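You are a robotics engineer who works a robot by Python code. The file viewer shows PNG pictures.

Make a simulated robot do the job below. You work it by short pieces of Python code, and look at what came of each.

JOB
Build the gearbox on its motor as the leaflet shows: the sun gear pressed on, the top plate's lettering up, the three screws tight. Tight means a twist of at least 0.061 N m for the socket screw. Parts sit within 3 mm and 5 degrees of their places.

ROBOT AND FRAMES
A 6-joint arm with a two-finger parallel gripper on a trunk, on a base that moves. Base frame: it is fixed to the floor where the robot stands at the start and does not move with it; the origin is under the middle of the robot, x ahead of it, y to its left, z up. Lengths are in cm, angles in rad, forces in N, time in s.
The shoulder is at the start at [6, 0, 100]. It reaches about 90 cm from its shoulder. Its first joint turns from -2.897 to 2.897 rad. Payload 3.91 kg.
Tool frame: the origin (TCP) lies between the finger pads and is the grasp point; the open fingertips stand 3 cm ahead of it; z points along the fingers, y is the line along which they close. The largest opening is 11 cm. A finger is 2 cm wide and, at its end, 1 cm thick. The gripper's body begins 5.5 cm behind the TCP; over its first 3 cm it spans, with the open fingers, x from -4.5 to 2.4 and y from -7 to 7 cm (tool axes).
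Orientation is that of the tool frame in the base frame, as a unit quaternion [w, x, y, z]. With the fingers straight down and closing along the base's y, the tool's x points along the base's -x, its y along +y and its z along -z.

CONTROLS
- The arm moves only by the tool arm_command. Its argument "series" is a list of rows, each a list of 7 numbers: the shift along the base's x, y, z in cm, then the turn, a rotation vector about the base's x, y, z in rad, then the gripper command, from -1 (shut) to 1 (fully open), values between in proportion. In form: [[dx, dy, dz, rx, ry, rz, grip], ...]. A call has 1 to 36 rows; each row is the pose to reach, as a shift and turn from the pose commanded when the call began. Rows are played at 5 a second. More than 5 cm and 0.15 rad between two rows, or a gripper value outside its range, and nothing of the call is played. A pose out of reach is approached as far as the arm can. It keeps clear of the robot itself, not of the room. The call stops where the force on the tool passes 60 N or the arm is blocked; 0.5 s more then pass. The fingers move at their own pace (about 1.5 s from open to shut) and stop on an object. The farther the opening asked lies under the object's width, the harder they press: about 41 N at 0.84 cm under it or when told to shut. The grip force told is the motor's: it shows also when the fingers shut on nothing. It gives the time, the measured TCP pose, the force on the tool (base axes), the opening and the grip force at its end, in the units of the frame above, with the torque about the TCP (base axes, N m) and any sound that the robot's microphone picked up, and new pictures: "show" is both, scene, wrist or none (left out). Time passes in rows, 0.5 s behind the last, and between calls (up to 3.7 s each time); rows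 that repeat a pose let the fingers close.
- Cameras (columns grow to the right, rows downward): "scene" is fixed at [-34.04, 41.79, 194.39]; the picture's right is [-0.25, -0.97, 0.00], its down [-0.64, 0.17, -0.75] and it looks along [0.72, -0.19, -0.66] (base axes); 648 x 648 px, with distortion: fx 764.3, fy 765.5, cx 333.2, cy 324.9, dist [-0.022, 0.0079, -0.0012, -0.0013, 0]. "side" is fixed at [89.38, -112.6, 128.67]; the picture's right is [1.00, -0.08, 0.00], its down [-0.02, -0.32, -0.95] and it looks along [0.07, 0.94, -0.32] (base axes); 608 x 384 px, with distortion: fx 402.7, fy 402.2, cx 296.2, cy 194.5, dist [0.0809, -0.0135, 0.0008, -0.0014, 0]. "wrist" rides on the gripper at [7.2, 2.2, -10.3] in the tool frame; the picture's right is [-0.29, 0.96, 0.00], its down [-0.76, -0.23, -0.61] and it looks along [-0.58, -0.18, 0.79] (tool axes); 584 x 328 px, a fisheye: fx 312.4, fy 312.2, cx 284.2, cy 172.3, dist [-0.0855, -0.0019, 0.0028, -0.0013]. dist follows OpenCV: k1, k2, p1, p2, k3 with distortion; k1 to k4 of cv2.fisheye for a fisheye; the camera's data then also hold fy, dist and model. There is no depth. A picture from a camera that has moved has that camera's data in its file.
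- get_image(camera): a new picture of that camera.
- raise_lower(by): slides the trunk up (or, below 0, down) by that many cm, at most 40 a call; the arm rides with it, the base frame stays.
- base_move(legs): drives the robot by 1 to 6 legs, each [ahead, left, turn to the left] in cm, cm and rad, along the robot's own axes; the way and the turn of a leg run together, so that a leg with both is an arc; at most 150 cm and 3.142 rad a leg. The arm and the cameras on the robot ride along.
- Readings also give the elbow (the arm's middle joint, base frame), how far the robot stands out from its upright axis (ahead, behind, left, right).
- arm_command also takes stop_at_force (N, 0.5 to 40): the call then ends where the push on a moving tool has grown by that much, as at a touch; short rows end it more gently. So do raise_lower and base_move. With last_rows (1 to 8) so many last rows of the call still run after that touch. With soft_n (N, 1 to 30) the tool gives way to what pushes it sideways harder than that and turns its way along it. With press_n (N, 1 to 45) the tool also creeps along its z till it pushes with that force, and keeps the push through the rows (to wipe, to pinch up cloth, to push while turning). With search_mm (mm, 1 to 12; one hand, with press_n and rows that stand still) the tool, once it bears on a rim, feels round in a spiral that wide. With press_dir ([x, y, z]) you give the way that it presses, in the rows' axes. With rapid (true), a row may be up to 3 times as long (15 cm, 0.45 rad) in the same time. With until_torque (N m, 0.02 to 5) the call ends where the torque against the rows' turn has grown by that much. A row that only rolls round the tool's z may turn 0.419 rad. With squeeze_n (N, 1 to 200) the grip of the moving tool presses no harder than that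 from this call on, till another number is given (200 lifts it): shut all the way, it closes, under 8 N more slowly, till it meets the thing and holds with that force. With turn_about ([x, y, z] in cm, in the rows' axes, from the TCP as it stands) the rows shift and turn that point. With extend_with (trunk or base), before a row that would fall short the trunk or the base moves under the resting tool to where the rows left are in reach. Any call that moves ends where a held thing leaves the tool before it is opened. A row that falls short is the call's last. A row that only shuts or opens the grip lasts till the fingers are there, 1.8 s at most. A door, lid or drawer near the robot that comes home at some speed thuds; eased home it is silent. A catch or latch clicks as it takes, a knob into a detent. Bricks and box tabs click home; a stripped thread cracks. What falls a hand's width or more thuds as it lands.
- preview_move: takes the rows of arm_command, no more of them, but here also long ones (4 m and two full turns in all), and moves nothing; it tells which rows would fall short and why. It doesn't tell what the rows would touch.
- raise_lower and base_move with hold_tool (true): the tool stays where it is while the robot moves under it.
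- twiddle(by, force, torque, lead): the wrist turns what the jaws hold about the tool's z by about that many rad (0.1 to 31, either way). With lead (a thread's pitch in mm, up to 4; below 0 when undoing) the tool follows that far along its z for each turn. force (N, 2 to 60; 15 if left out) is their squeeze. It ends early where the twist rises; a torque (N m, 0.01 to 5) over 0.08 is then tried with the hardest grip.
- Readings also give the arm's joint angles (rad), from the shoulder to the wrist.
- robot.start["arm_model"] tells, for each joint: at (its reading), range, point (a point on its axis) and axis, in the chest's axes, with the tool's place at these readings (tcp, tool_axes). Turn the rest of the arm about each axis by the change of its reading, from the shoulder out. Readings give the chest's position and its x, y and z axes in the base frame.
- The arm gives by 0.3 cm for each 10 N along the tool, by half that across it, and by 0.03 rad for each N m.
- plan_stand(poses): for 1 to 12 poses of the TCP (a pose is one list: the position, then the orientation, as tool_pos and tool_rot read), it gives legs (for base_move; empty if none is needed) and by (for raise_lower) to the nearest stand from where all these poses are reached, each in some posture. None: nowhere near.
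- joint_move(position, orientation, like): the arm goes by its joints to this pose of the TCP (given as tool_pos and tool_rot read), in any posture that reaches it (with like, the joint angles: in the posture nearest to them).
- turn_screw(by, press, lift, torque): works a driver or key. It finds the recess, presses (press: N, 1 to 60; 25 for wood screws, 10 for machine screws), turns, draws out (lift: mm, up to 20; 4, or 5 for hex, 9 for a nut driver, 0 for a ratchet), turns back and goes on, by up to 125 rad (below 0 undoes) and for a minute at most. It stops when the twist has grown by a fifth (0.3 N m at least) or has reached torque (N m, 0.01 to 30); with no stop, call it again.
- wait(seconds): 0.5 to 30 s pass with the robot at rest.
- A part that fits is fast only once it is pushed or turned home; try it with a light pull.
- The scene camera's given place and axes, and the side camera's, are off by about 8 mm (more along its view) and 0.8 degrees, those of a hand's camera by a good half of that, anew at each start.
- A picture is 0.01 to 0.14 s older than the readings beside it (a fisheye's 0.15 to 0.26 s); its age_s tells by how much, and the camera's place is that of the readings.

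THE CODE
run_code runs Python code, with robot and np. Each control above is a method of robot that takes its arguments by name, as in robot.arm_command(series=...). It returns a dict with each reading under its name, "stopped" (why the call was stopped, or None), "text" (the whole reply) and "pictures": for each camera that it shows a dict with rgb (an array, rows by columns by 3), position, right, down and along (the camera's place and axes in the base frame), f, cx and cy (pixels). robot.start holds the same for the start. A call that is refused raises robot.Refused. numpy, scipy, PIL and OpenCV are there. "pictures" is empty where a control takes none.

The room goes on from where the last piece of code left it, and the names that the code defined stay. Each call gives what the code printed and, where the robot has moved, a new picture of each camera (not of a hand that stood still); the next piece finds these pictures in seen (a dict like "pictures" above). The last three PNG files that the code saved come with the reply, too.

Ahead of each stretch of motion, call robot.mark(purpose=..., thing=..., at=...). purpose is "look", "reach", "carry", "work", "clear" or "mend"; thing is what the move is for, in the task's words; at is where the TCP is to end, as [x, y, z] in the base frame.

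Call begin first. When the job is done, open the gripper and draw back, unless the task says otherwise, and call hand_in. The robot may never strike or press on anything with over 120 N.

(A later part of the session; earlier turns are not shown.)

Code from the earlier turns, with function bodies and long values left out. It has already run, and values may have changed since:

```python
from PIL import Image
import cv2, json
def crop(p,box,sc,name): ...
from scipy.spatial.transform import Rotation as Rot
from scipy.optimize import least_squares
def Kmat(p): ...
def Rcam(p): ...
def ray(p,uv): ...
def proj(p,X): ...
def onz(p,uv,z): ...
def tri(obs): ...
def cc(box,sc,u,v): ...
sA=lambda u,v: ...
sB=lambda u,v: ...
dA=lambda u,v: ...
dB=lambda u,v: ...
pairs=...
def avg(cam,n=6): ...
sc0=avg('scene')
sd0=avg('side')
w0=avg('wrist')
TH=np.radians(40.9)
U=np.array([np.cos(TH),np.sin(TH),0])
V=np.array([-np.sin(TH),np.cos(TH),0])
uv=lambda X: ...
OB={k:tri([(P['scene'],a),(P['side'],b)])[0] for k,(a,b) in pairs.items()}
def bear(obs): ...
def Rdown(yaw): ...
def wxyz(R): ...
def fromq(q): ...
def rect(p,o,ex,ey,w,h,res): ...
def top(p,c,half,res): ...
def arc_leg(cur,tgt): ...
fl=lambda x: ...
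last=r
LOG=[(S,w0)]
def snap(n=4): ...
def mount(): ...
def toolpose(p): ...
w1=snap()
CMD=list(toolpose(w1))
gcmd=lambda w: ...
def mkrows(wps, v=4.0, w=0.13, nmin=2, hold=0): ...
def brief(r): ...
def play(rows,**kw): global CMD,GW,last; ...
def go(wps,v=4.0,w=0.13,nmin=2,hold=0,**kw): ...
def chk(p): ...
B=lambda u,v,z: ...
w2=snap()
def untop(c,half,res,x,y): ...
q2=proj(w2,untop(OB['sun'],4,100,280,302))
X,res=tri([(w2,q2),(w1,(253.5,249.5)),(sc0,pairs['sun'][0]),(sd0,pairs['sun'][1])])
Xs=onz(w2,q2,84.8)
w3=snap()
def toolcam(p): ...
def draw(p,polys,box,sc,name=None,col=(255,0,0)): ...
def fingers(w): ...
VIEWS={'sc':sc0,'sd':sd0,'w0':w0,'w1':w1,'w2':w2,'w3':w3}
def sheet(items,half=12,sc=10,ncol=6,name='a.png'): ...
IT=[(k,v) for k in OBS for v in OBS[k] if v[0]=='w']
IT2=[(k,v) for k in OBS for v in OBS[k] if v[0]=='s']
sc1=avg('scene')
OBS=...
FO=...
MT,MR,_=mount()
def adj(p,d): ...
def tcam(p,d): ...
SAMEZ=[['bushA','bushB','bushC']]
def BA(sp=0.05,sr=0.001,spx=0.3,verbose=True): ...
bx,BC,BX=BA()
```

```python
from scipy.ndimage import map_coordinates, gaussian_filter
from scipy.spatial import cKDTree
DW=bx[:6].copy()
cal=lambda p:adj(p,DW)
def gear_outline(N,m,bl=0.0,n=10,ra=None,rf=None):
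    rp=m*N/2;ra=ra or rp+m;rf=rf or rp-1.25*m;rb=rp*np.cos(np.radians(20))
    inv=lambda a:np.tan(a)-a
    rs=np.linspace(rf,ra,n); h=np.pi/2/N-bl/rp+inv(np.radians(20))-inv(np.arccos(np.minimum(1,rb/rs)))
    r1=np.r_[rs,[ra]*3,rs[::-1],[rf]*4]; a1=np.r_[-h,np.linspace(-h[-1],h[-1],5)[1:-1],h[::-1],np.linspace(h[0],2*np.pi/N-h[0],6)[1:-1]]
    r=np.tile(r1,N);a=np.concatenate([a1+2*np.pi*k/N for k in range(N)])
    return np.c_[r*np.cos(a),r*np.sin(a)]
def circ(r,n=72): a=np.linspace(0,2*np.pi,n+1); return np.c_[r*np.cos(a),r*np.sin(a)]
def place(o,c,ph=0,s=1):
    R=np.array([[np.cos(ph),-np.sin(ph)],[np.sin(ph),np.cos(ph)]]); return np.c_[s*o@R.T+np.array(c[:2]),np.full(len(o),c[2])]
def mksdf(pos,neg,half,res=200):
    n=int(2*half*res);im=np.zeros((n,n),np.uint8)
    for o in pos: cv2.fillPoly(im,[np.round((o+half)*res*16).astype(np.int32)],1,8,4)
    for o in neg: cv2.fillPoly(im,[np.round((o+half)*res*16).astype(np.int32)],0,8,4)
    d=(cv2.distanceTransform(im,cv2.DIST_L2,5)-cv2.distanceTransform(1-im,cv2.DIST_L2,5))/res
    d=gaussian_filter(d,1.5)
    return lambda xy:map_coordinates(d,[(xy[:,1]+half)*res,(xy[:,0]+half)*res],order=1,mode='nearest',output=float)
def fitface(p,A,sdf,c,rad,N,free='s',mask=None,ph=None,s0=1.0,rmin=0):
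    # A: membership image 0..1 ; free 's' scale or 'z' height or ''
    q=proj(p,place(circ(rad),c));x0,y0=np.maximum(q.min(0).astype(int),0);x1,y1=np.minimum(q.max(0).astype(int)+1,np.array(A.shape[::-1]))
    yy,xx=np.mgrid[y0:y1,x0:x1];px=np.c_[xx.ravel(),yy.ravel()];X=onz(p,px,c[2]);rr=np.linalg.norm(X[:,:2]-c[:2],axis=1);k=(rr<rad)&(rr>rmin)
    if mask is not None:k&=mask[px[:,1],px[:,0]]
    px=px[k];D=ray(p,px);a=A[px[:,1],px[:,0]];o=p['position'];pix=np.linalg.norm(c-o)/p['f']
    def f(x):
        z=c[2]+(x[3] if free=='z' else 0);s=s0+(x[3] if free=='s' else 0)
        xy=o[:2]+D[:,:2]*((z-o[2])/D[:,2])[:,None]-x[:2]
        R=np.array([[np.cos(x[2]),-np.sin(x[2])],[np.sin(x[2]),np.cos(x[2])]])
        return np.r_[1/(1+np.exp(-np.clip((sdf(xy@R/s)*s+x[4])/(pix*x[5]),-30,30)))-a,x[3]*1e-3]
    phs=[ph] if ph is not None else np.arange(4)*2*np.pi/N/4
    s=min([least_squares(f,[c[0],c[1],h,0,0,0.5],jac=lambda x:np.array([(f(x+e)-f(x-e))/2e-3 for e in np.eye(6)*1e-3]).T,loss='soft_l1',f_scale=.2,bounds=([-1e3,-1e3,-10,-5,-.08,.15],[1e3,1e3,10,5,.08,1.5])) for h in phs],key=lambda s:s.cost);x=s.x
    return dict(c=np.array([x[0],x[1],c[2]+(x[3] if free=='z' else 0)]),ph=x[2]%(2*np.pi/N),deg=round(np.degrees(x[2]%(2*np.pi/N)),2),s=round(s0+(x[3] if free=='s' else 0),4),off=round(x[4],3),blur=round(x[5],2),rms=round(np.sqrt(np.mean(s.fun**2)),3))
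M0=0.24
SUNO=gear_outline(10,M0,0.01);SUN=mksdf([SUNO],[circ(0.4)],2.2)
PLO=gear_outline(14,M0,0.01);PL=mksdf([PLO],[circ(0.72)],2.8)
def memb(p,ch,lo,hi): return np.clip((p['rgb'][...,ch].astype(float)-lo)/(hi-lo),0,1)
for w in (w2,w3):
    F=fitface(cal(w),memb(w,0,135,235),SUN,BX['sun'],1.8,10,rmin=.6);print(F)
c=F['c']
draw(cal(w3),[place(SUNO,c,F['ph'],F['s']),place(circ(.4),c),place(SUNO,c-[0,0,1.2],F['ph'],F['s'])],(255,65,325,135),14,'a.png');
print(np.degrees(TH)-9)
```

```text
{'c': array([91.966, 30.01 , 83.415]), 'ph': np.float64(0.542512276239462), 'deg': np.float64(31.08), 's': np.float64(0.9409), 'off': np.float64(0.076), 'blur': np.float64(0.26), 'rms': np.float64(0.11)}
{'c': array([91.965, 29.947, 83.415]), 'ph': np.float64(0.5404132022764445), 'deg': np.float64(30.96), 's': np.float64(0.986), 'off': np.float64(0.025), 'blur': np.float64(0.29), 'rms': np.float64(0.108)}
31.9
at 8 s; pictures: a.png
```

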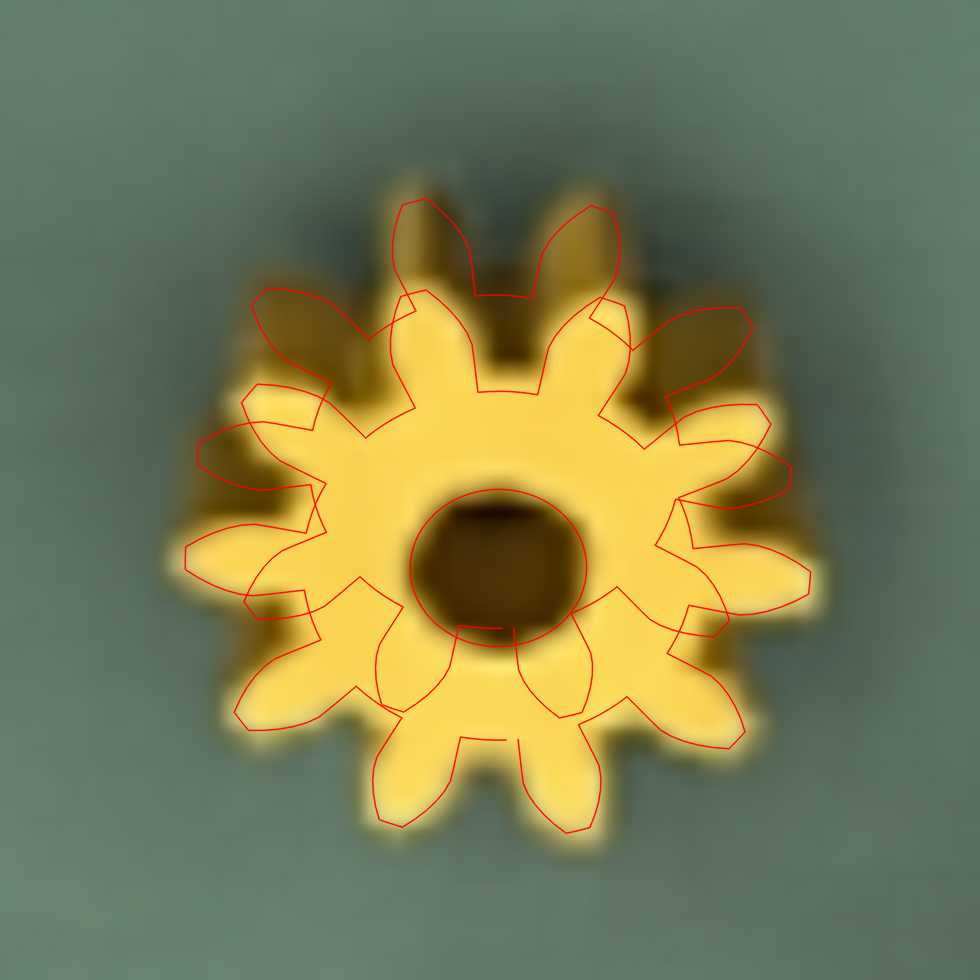

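```python
def toolpose(p):
    R=Rot.from_matrix(Rcam(p))*MR.inv(); return p['position']-R.apply(MT),R
def sync(p):
    global CMD; CMD=list(toolpose(p))
def yawof(R): x=R.apply([-1,0,0]); return np.arctan2(x[1],x[0])
fw=lambda y:np.array([np.cos(y),np.sin(y),0])
sync(w3)
y=np.radians(31.0); G=np.array([91.97,29.95,85.6])+0.35*fw(y)
robot.mark(purpose='reach',thing='sun gear',at=fl(G))
go([(G+[0,0,2.5],Rdown(y),4.2),(G,None,4.2)],v=2)
w4=snap();chk(w4)
F=fitface(cal(w4),memb(w4,0,135,235),SUN,BX['sun'],1.8,10,rmin=.6);print(F)
t,R=toolpose(w4);print(R.inv().apply(F['c']-t))
c=F['c']
draw(cal(w4),[place(SUNO,c,F['ph'],F['s']),place(circ(.4),c),place(SUNO,c-[0,0,1.2],F['ph'],F['s'])],(230,80,370,200),8,'a.png');
```

```text
clock: 9.9 | tool_pos: [92.26, 30.23, 85.61] | tool_rot: [0.0, -0.268, 0.964, 0.003] | force: [-0.7, -0.5, -1.5] | moment: [0.02, -0.01, 0.0] | width: 4.27 | grip_force: 0.0 | joint angles: [-0.4, 0.831, 0.0, 1.307, 0.002, 1.0, 0.585] | joints allow a turn about the tool's z of: [2.269, -3.491] | trunk travel left (down, up): [-44.0, 15.0] | stopped: None
tool [92.399 30.197 85.578] -cmd [ 0.129  0.066 -0.022] [ 0.004  0.    -0.   ] zaxis [-0.     0.004 -1.   ]
{'c': array([91.982, 29.986, 83.415]), 'ph': np.float64(0.1956435403319562), 'deg': np.float64(11.21), 's': np.float64(0.4348), 'off': np.float64(-0.08), 'blur': np.float64(0.15), 'rms': np.float64(0.0)}
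[0.471 0.026 2.162]
at 10 s; pictures: scene, wrist, side, a.png
```

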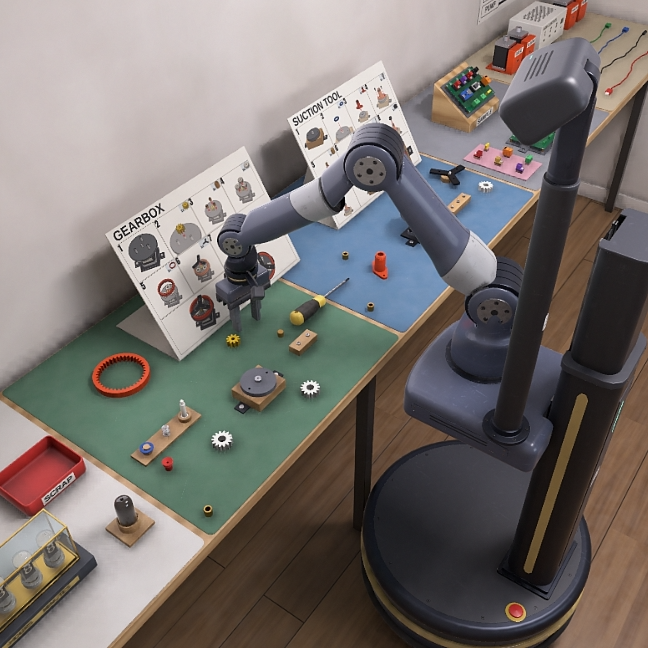

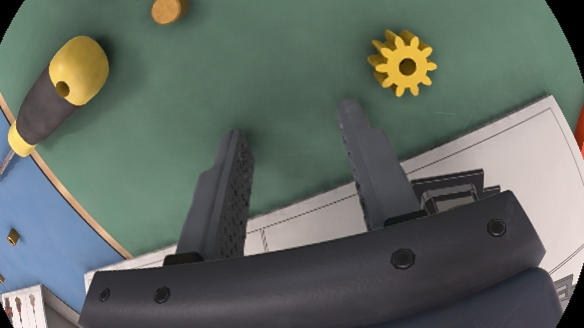

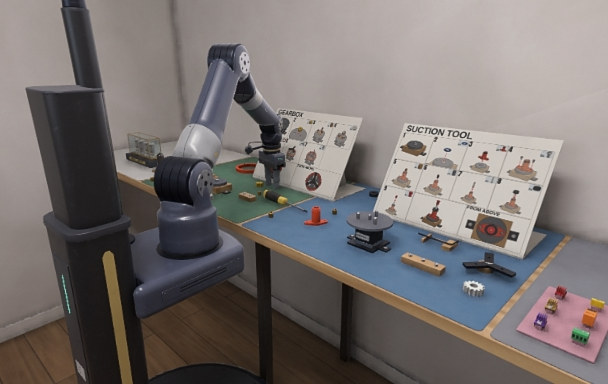

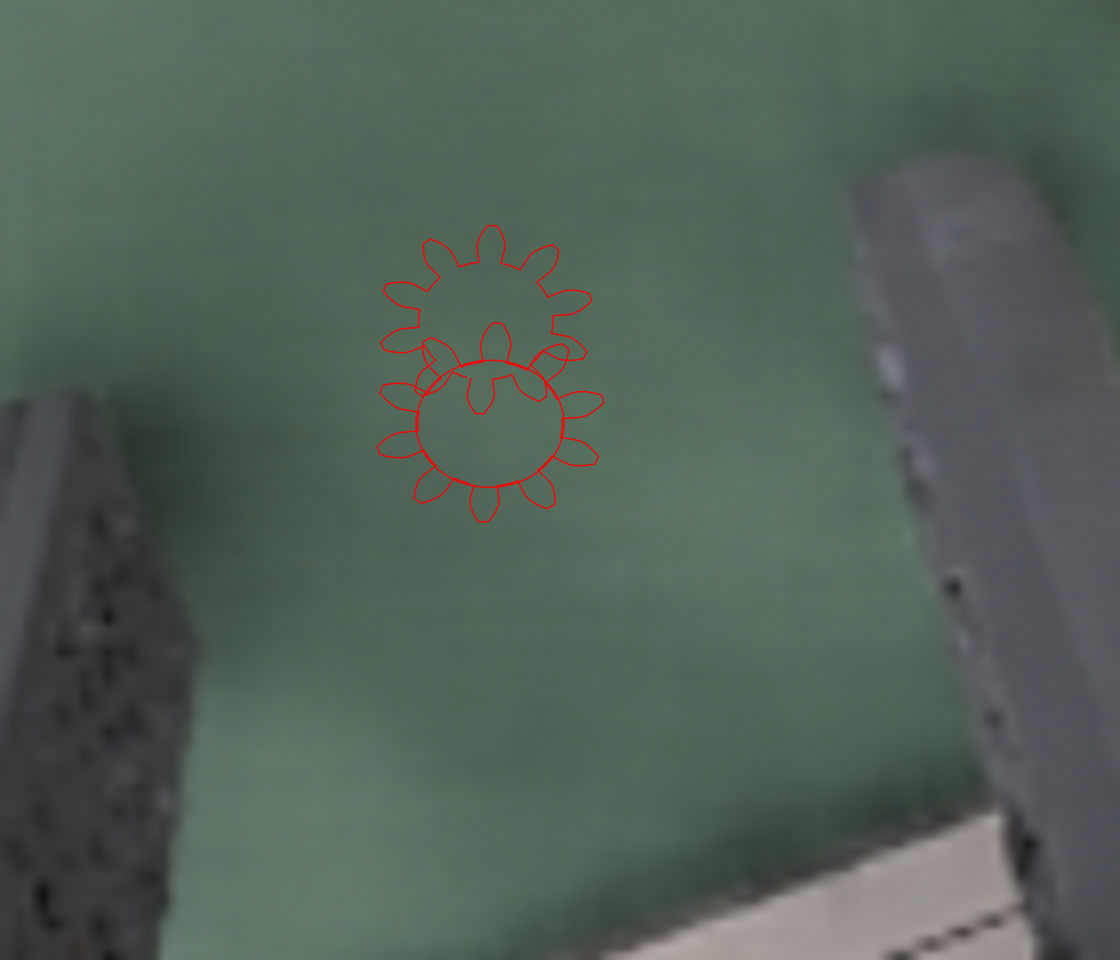

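```python
def amemb(p,c,r1,r2,ch=0):
    a=p['rgb'][...,ch].astype(float)
    g=lambda r:np.median(map_coordinates(a,proj(p,place(circ(r),c))[:,::-1].T,order=1))
    hi,lo=g(r1),g(r2); lo=lo+.1*(hi-lo); return np.clip((a-lo)/(hi-lo),0,1)
p=cal(w4);c=onz(p,(408,67),83.41)
F=fitface(p,amemb(p,c,.65,2.2),SUN,c,1.8,10,rmin=.6);print(F);c=F['c']
print(uv(c),R.inv().apply(c-t))
draw(p,[place(SUNO,c,F['ph'],F['s']),place(circ(.4),c),place(SUNO,c-[0,0,1.2],F['ph'],F['s'])],(350,15,460,115),8,'a.png');
sc2=avg('scene');draw(adj(sc2,bx[6:12]),[place(SUNO,c,F['ph'],F['s'])],(205,290,285,360),10,'b.png');
print(np.abs(avg('wrist',3)['rgb'].astype(float)-w4['rgb']).mean(), last['text'])
```

```text
{'c': array([87.566, 33.817, 83.41 ]), 'ph': np.float64(0.08275591035493597), 'deg': np.float64(4.74), 's': np.float64(0.9815), 'off': np.float64(0.022), 'blur': np.float64(0.46), 'rms': np.float64(0.107)}
[ 88.328 -31.773] [2.285 5.583 2.185]
5.602555267847199 clock: 9.9
tool_pos: [92.26, 30.23, 85.61]
tool_rot: [0.0, -0.268, 0.964, 0.003]
force: [-0.7, -0.5, -1.5]
moment: [0.02, -0.01, 0.0]
width: 4.27
grip_force: 0.0
joint angles: [-0.4, 0.831, 0.0, 1.307, 0.002, 1.0, 0.585]
elbow: [80.65, 5.89, 126.82]
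joints allow a turn about the tool's z of: [2.269, -3.491]
trunk travel left (down, up): [-44.0, 15.0]
robot x, y, heading: [65.2, -20.47, 0.727]
stands out: [59.1, 29.6, 29.6, 29.6]
chest position: [65.67, -20.48, 100.0]
chest axes: [[0.7467, 0.6651, -0.0009], [-0.6651, 0.7467, -0.001], [0.0, 0.0013, 1.0]]
at 10 s; pictures: a.png, b.png
```

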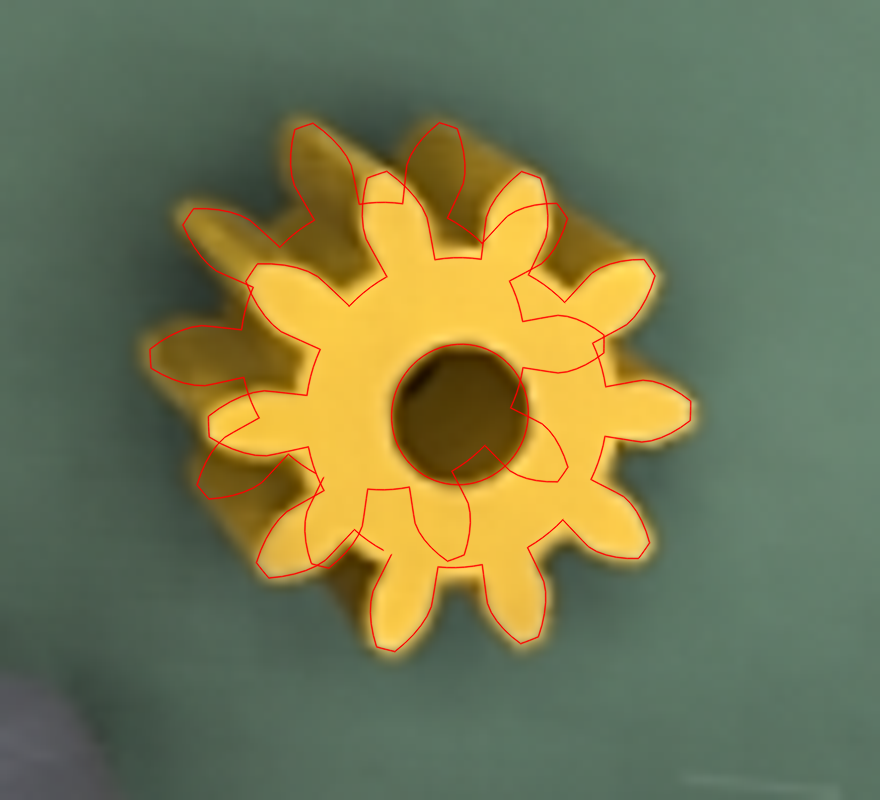

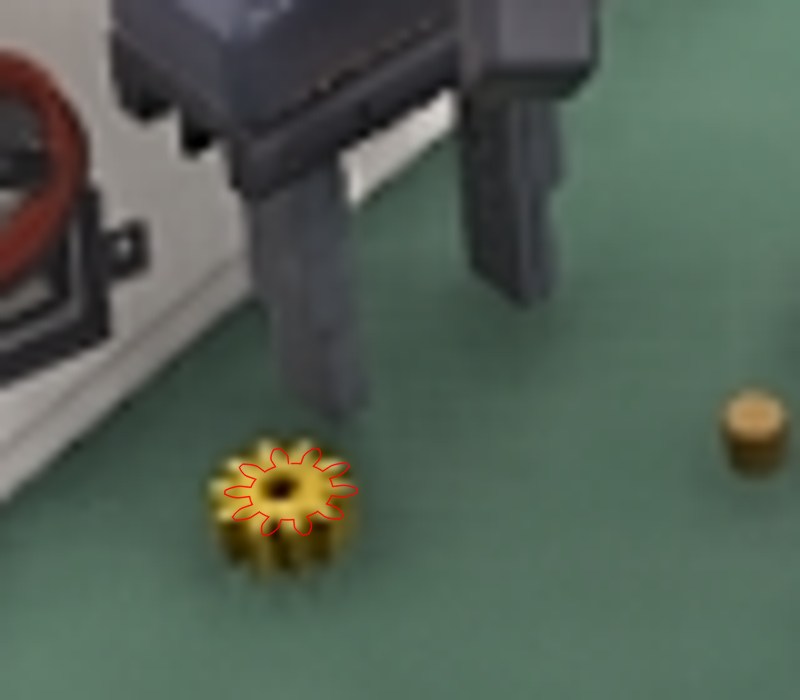

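```python
w4b=avg('wrist',4);chk(w4b);print(w4b['position'],w4['position'])
p=cal(w4b)
F=fitface(p,amemb(p,c,.65,2.2),SUN,c,1.8,10,rmin=.6);print(F);c=F['c']
sheet([(k+n,pp,proj(pp,BX[k])) for n,pp in(('a',cal(w4)),('b',p)) for k in ['filter','bushA','leafBL','leafBR','lcBL','lcBR']],half=20,sc=6)
```

```text
tool [92.399 30.197 85.578] -cmd [ 0.129  0.066 -0.022] [ 0.004  0.    -0.   ] zaxis [-0.     0.004 -1.   ]
[85.06 28.43 95.8 ] [85.06 28.43 95.8 ]
{'c': array([87.566, 33.817, 83.41 ]), 'ph': np.float64(0.08270031740742359), 'deg': np.float64(4.74), 's': np.float64(0.9816), 'off': np.float64(0.021), 'blur': np.float64(0.46), 'rms': np.float64(0.107)}
at 10 s; pictures: a.png
```

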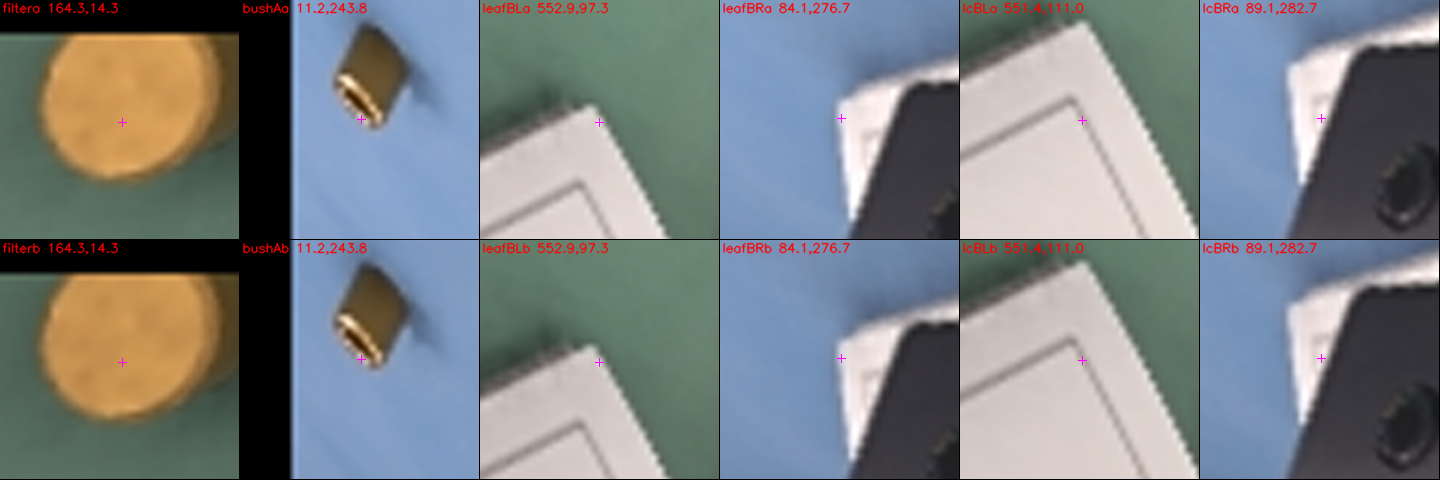

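```python
last=robot.wait(seconds=0.5);brief(last)
w4c=snap();chk(w4c);print(w4c['position'],w4['position'])
p=cal(w4c)
F=fitface(p,amemb(p,c,.65,2.2),SUN,c,1.8,10,rmin=.6);print(F);c=F['c']
sheet([(k+n,pp,proj(pp,BX[k])) for n,pp in(('a',cal(w4)),('b',p)) for k in ['filter','bushA','leafBL','leafBR','lcBL','lcBR']],half=12,sc=10)
```

```text
clock: 10.4 | tool_pos: [92.27, 30.22, 85.61] | tool_rot: [0.0, -0.268, 0.964, 0.003] | force: [-0.6, -0.1, 0.4] | mean force: [0.1, -0.06, 0.27] | moment: [0.01, -0.03, 0.01] | width: 4.27 | grip_force: 0.1 | joint angles: [-0.4, 0.831, 0.0, 1.307, 0.002, 1.0, 0.585] | trunk travel left (down, up): [-44.0, 15.0] | stopped: None
tool [92.398 30.186 85.577] -cmd [ 0.128  0.055 -0.023] [ 0.004  0.    -0.001] zaxis [-0.     0.004 -1.   ]
[85.06 28.42 95.8 ] [85.06 28.43 95.8 ]
{'c': array([87.6 , 33.87, 83.41]), 'ph': np.float64(0.08192831740811037), 'deg': np.float64(4.69), 's': np.float64(0.9952), 'off': np.float64(0.022), 'blur': np.float64(0.48), 'rms': np.float64(0.114)}
at 10 s; pictures: scene, wrist, side, a.png
```

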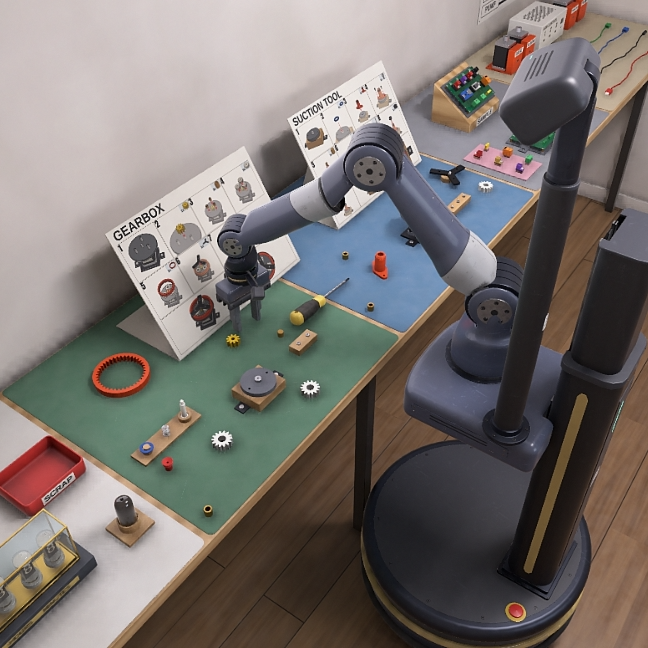

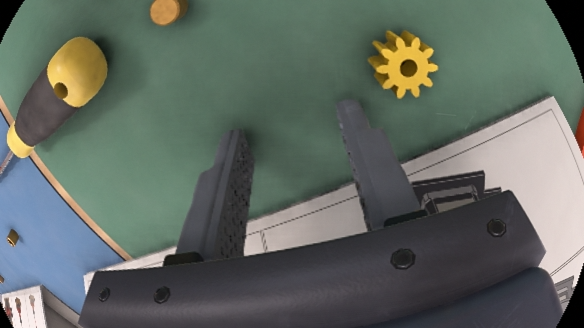

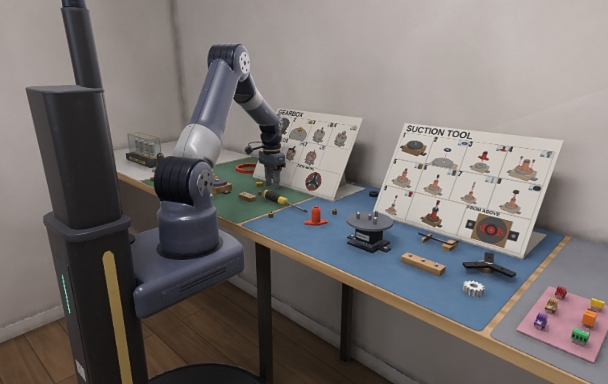

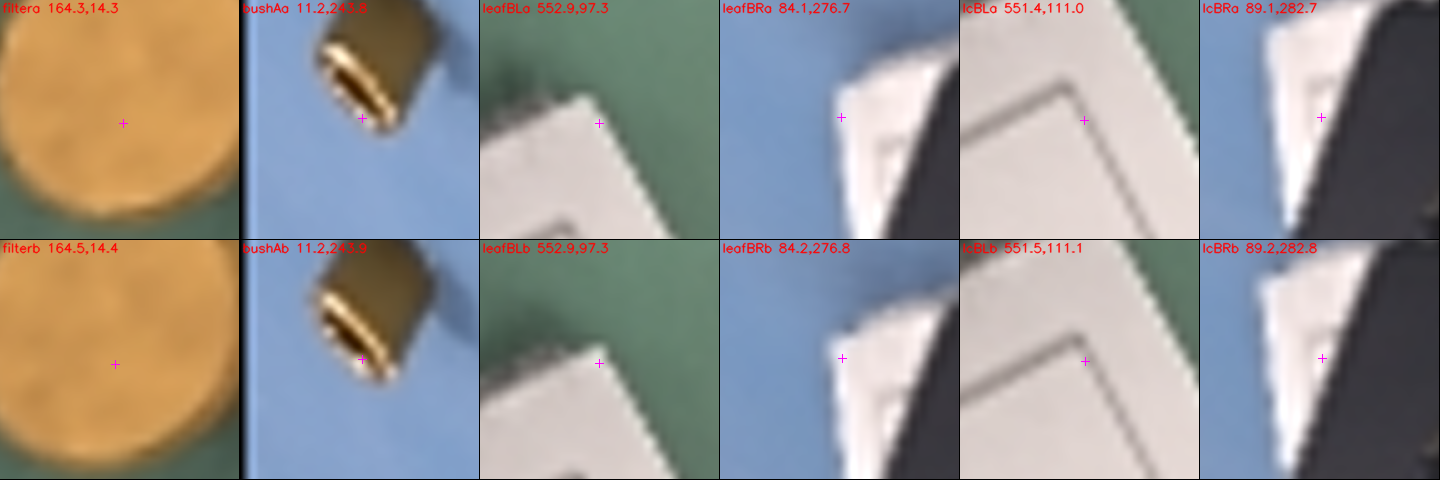

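```python
VIEWS['w4']=w4c
def snap(n=4):
    p=avg('wrist',n); p['rd']={k:v for k,v in last.items() if k not in('pictures',)}; p['cmd']=list(CMD); LOG.append((p['rd'],p)); return p
def chk(p):
    t,R=toolpose(p); print('cam tool',t,'-cmd',t-CMD[0],(R*CMD[1].inv()).as_rotvec()*1e3,'| read-cmd',p['rd']['tool_pos']-CMD[0],(fromq(p['rd']['tool_rot'])*CMD[1].inv()).as_rotvec()*1e3)
w4c['cmd']=list(CMD)
print(last['tool_pos'],last['tool_rot'],last['joint angles'],last['moment'])
y=np.radians(40.7); t,R=toolpose(w4c); G=np.r_[c[:2],85.6]+0.35*fw(y)+np.r_[(CMD[0]-t)[:2],0]*0.7
robot.mark(purpose='mend',thing='sun gear',at=fl(G))
go([(CMD[0]+[0,0,2.0],None,5.0),((CMD[0]+G)/2+[0,0,3.2],Rdown(y-0.08),5.0),(G+[0,0,2.2],Rdown(y),5.0),(G,None,5.0)],v=1.8,hold=1)
w5=snap();chk(w5);p=cal(w5)
F=fitface(p,amemb(p,c,.65,2.0),SUN,c,1.8,10,rmin=.6);print(F);c=F['c']
t,R=toolpose(w5);print(R.inv().apply(F['c']-t),np.degrees(yawof(R)))
```

```text
[92.27, 30.22, 85.61] [0.0, -0.268, 0.964, 0.003] [-0.4, 0.831, 0.0, 1.307, 0.002, 1.0, 0.585] [0.01, -0.03, 0.01]
clock: 12.5 | tool_pos: [87.69, 34.24, 85.75] | tool_rot: [0.003, -0.345, 0.939, 0.002] | force: [0.2, 0.2, 0.5] | moment: [0.02, 0.01, -0.02] | width: 4.98 | grip_force: 0.1 | joint angles: [-0.511, 0.871, 0.0, 1.222, -0.003, 1.04, 0.536] | joints allow a turn about the tool's z of: [2.443, -3.491] | trunk travel left (down, up): [-44.0, 15.0] | stopped: None
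cam tool [87.742 34.294 85.794] -cmd [-0.033  0.234  0.194] [ 4.354 -6.854 -5.5  ] | read-cmd [-0.086  0.18   0.15 ] [ 5.835 -4.233 -6.145]
{'c': array([87.616, 33.962, 83.41 ]), 'ph': np.float64(0.08422152000615779), 'deg': np.float64(4.83), 's': np.float64(1.0067), 'off': np.float64(0.027), 'blur': np.float64(0.55), 'rms': np.float64(0.115)}
[ 0.331 -0.168  2.381] 40.385152906557835
at 13 s; pictures: scene, wrist, side
```

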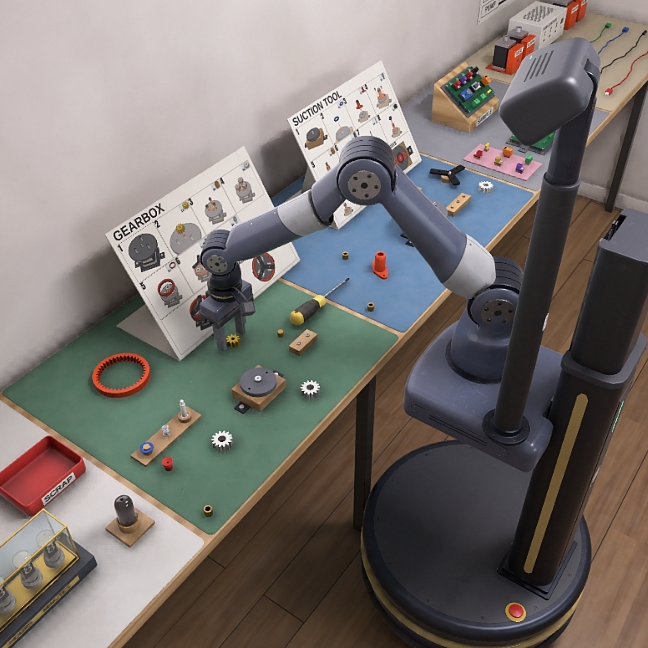

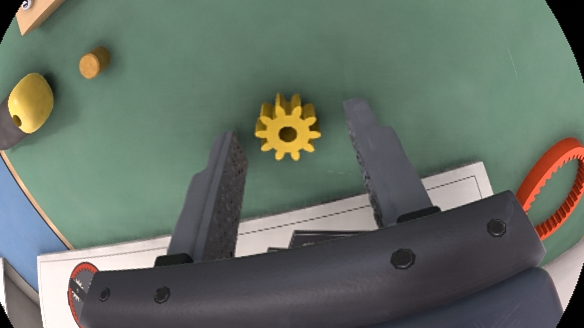

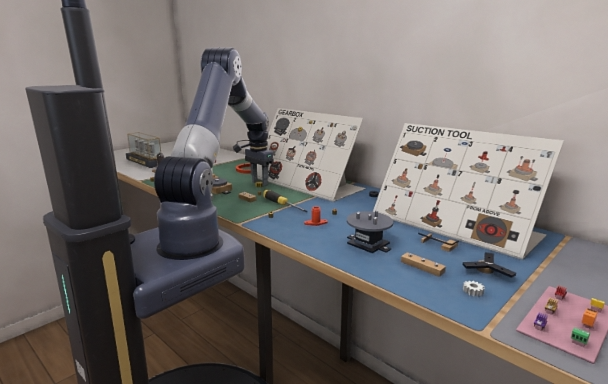

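```python
VIEWS['w5']=w5
robot.mark(purpose='reach',thing='sun gear',at=fl(G))
d=fl(-0.15*V+[0,0,-0.15])
play([d+[0,0,0,-1]]*4,squeeze_n=41)
w6=snap();chk(w6);p=cal(w6)
F=fitface(p,amemb(p,c,.65,2.0),SUN,c,1.8,10,rmin=.6);print(F);c=F['c']
t,R=toolpose(w6);print(R.inv().apply(F['c']-t),np.degrees(yawof(R)))
SC=adj(sc0,bx[6:12]);SD=adj(sd0,bx[12:18])
for k,(a,b) in pairs.items():
    OB[k],res=tri([(SC,a),(SD,b)]);print(k,OB[k],uv(OB[k]),res)
```

```text
clock: 13.4 | tool_pos: [87.75, 34.25, 85.67] | tool_rot: [0.003, -0.344, 0.939, -0.001] | force: [-0.7, 0.1, 0.8] | mean force: [-0.18, -0.09, 0.96] | moment: [0.01, -0.03, -0.04] | width: 2.65 | grip_force: 41.6 | joint angles: [-0.51, 0.873, 0.0, 1.225, -0.005, 1.04, 0.536] | joints allow a turn about the tool's z of: [2.443, -3.491] | trunk travel left (down, up): [-44.0, 15.0] | stopped: None
cam tool [87.762 34.148 85.663] -cmd [-0.112  0.201  0.213] [ 0.128 -5.68  -6.021] | read-cmd [-0.124  0.304  0.22 ] [ 0.211 -6.321 -8.023]
{'c': array([87.519, 33.917, 83.41 ]), 'ph': np.float64(0.08161409341823583), 'deg': np.float64(4.68), 's': np.float64(1.006), 'off': np.float64(0.01), 'blur': np.float64(0.66), 'rms': np.float64(0.163)}
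[ 0.344 -0.01   2.251] 40.355473986589175
bushA [111.265   3.189  82.794] [ 86.188 -70.439] [array([0. , 0.1]), array([ 0.1, -0.1])]
bushB [91.464  2.394 82.695] [ 70.701 -58.076] [array([0. , 0.1]), array([ 0. , -0.1])]
bushC [46.084 44.412 82.798] [63.911  3.396] [array([0.1, 0.2]), array([ 0.1, -0.1])]
filter [87.782 23.729 82.674] [ 81.887 -39.539] [array([-0. , -0.1]), array([-0. ,  0.1])]
sun [92.077 29.947 83.418] [ 89.204 -37.651] [array([-0.1, -0.3]), array([-0.1,  0.2])]
pl1 [132.472 -41.983  83.254] [  72.641 -118.468] [array([0. , 0.1]), array([ 0.1, -0.1])]
pl2 [70.05  21.031 83.266] [ 66.717 -29.969] [array([-0.1, -0.1]), array([-0.1,  0. ])]
shaft [116.511 -18.242  89.861] [ 76.121 -90.073] [array([-0., -0.]), array([-0.,  0.])]
pinL [118.803 -16.375  90.012] [ 79.076 -90.162] [array([0.1, 0.4]), array([ 0.2, -0.3])]
pinN [113.71  -17.288  90.2  ] [ 74.629 -87.518] [array([0.1, 0.3]), array([ 0.2, -0.3])]
pinR [117.112 -21.131  90.166] [ 74.684 -92.65 ] [array([0. , 0.1]), array([ 0. , -0.1])]
scr1 [123.768 -28.954  83.768] [  74.593 -102.921] [array([-0., -0.]), array([-0.,  0.])]
scr2 [125.93  -31.346  83.785] [  74.661 -106.145] [array([-0., -0.]), array([-0.,  0.])]
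scr3 [128.061 -33.747  83.762] [  74.699 -109.355] [array([-0.1, -0.2]), array([-0.1,  0.2])]
plate [139.777 -34.15   83.919] [  83.292 -117.33 ] [array([-0., -0.]), array([-0.,  0.])]
redtop [104.611  -3.704  86.829] [ 76.645 -71.292] [array([0.1, 0.1]), array([ 0.1, -0.1])]
drvtip [102.763   4.571  82.507] [ 80.667 -63.828] [array([0., 0.]), array([ 0., -0.])]
sbase [72.446 31.033 85.887] [ 75.078 -23.977] [array([0. , 0.1]), array([ 0., -0.])]
cup [57.447 50.257 84.051] [76.327  0.375] [array([-0.2, -0.4]), array([-0.2,  0.1])]
rod [68.547 46.151 87.721] [82.029 -9.997] [array([-0.3, -0.6]), array([-0.2,  0.2])]
leafTL [ 95.929  55.504 108.577] [108.849 -20.856] [array([0., 0.]), array([ 0., -0.])]
leafTR [123.654  23.941 108.573] [109.139 -62.866] [array([-0. , -0.2]), array([-0.1,  0.1])]
leafBR [112.747  14.159  82.572] [ 94.491 -63.118] [array([-0.2, -0.6]), array([-0.3,  0.3])]
leafBL [85.032 45.731 82.298] [ 94.214 -21.108] [array([-0.1, -0.2]), array([-0.1,  0.1])]
at 13 s; pictures: scene, wrist, side
```

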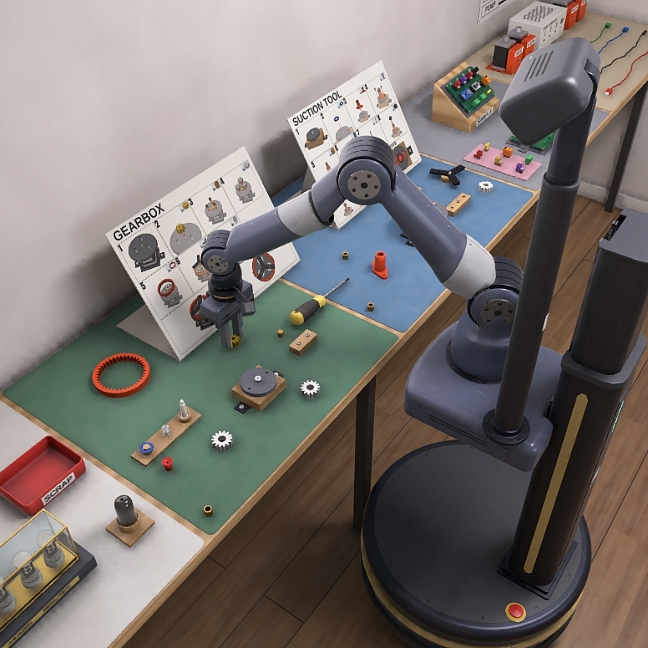

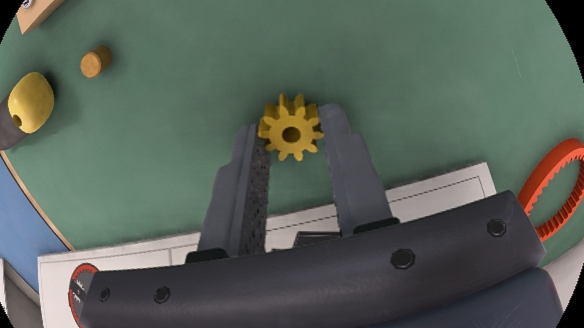

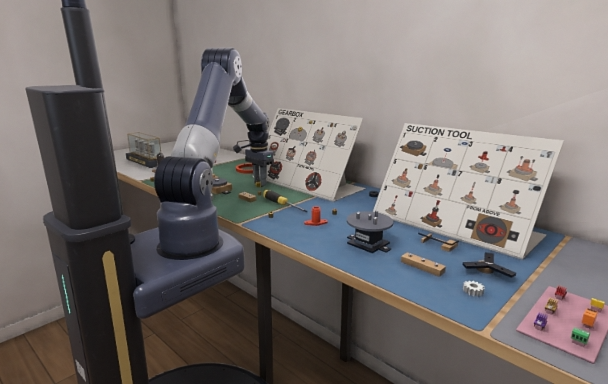

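```python
SUNT=np.array([0.344,0,2.25])
y=np.radians(40.0); T=np.r_[OB['shaft'][:2],98.3]+0.344*fw(y)
robot.mark(purpose='carry',thing='sun gear',at=fl(np.r_[T[:2],92.3]))
go([(CMD[0]+[0,0,4]-0.3*U,None,None),(B(84,-50,97),None,None),(T,Rdown(y),None)],v=4.3,hold=2)
w7=snap();chk(w7);VIEWS['w7']=w7
crop(w7,(170,0,410,190),5,'a.png')
Image.fromarray(top(cal(w7),OB['shaft'],7,70)).save('b.png')
```

```text
clock: 17.9 | tool_pos: [116.84, -17.86, 98.26] | tool_rot: [0.0, -0.342, 0.94, 0.0] | force: [-0.3, 0.8, 0.0] | mean force: [0.05, -0.12, 0.02] | moment: [-0.02, -0.02, -0.01] | width: 2.65 | grip_force: 40.6 | joint angles: [0.754, 0.536, 0.0, 1.377, 0.0, 1.229, -0.721] | joints allow a turn about the tool's z of: [3.665, -2.269] | trunk travel left (down, up): [-44.0, 15.0] | stopped: None
cam tool [116.865 -17.77   98.228] -cmd [ 0.091  0.251 -0.072] [ 0.127 -0.723 -2.038] | read-cmd [ 0.066  0.161 -0.04 ] [ 0.     0.    -0.248]
at 18 s; pictures: scene, wrist, side, a.png, b.png
```

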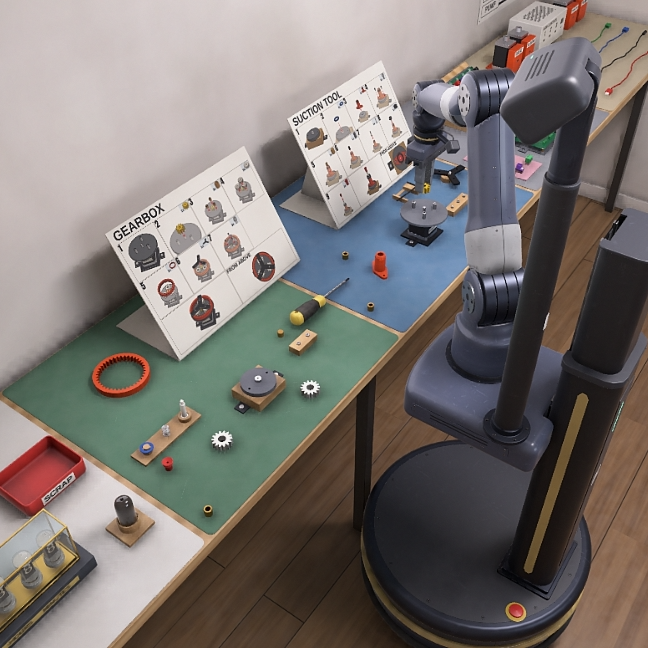

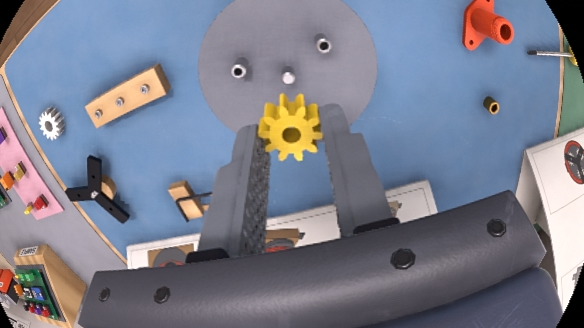

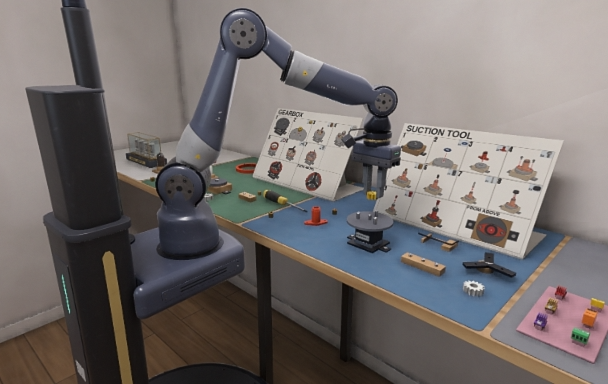

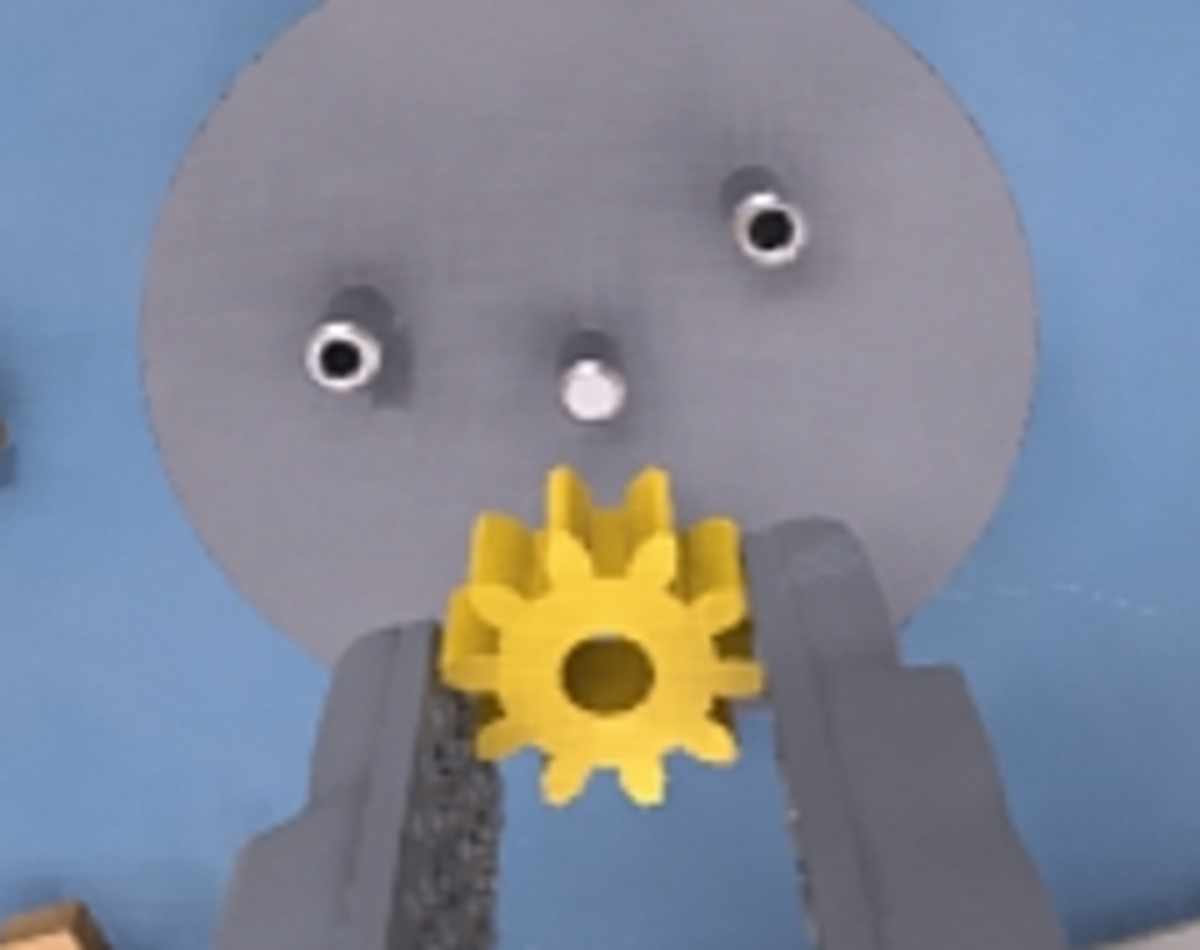

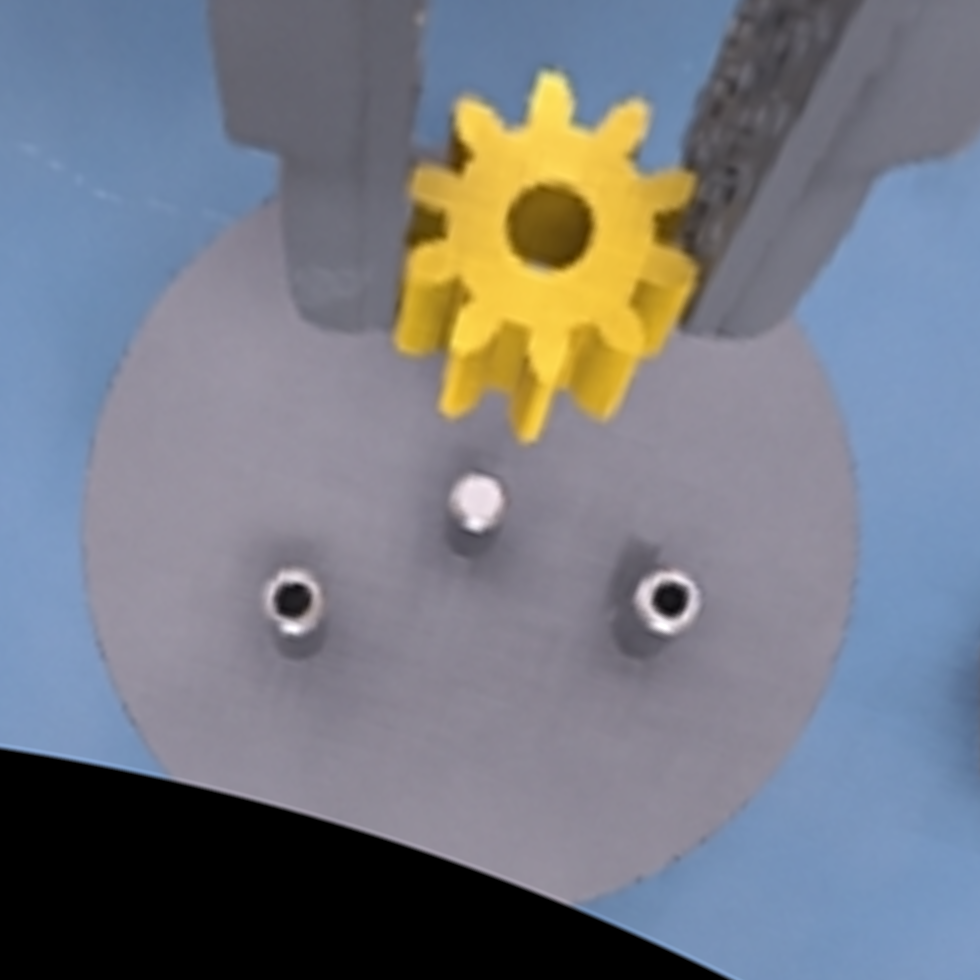

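```python
sd1=avg('side');sc3=avg('scene')
NEW={'shaft':(288.0,77.9),'pinN':(323.6,45.2),'pinR':(237.6,71.0),'scr1':(144,91.5),'scr2':(118.5,103.5),'scr3':(98,114.5),'pl1':(48,126),'bushA':(495,109),'redtop':(505,33),'drvtip':(528,52.5),'leafBR':(522,153),'plate':(94,194)}
it=[(k+' w7',w7,q) for k,q in NEW.items()]
it+=[(k+' w5',w5,proj(cal(w5),BX[k])) for k in['filter','leafBL','lcBL','leafBR','lcBR']]
it+=[('pl1 sc',sc0,pairs['pl1'][0]),('pl1 sd',sd0,pairs['pl1'][1]),('red sc',sc0,pairs['redtop'][0]),('red sd',sd0,pairs['redtop'][1])]
sheet(it)
sheet([(k+' '+v,p,pairs[k][i]) for i,(v,p) in enumerate((('sc',sc0),('sd',sd0))) for k in['shaft','pinL','pinN','pinR','scr1','scr2']],half=6,sc=20,name='b.png')
Image.fromarray(top(cal(w7),OB['plate'],7,60)).save('c.png')
```

```text
at 18 s; pictures: a.png, b.png, c.png
```

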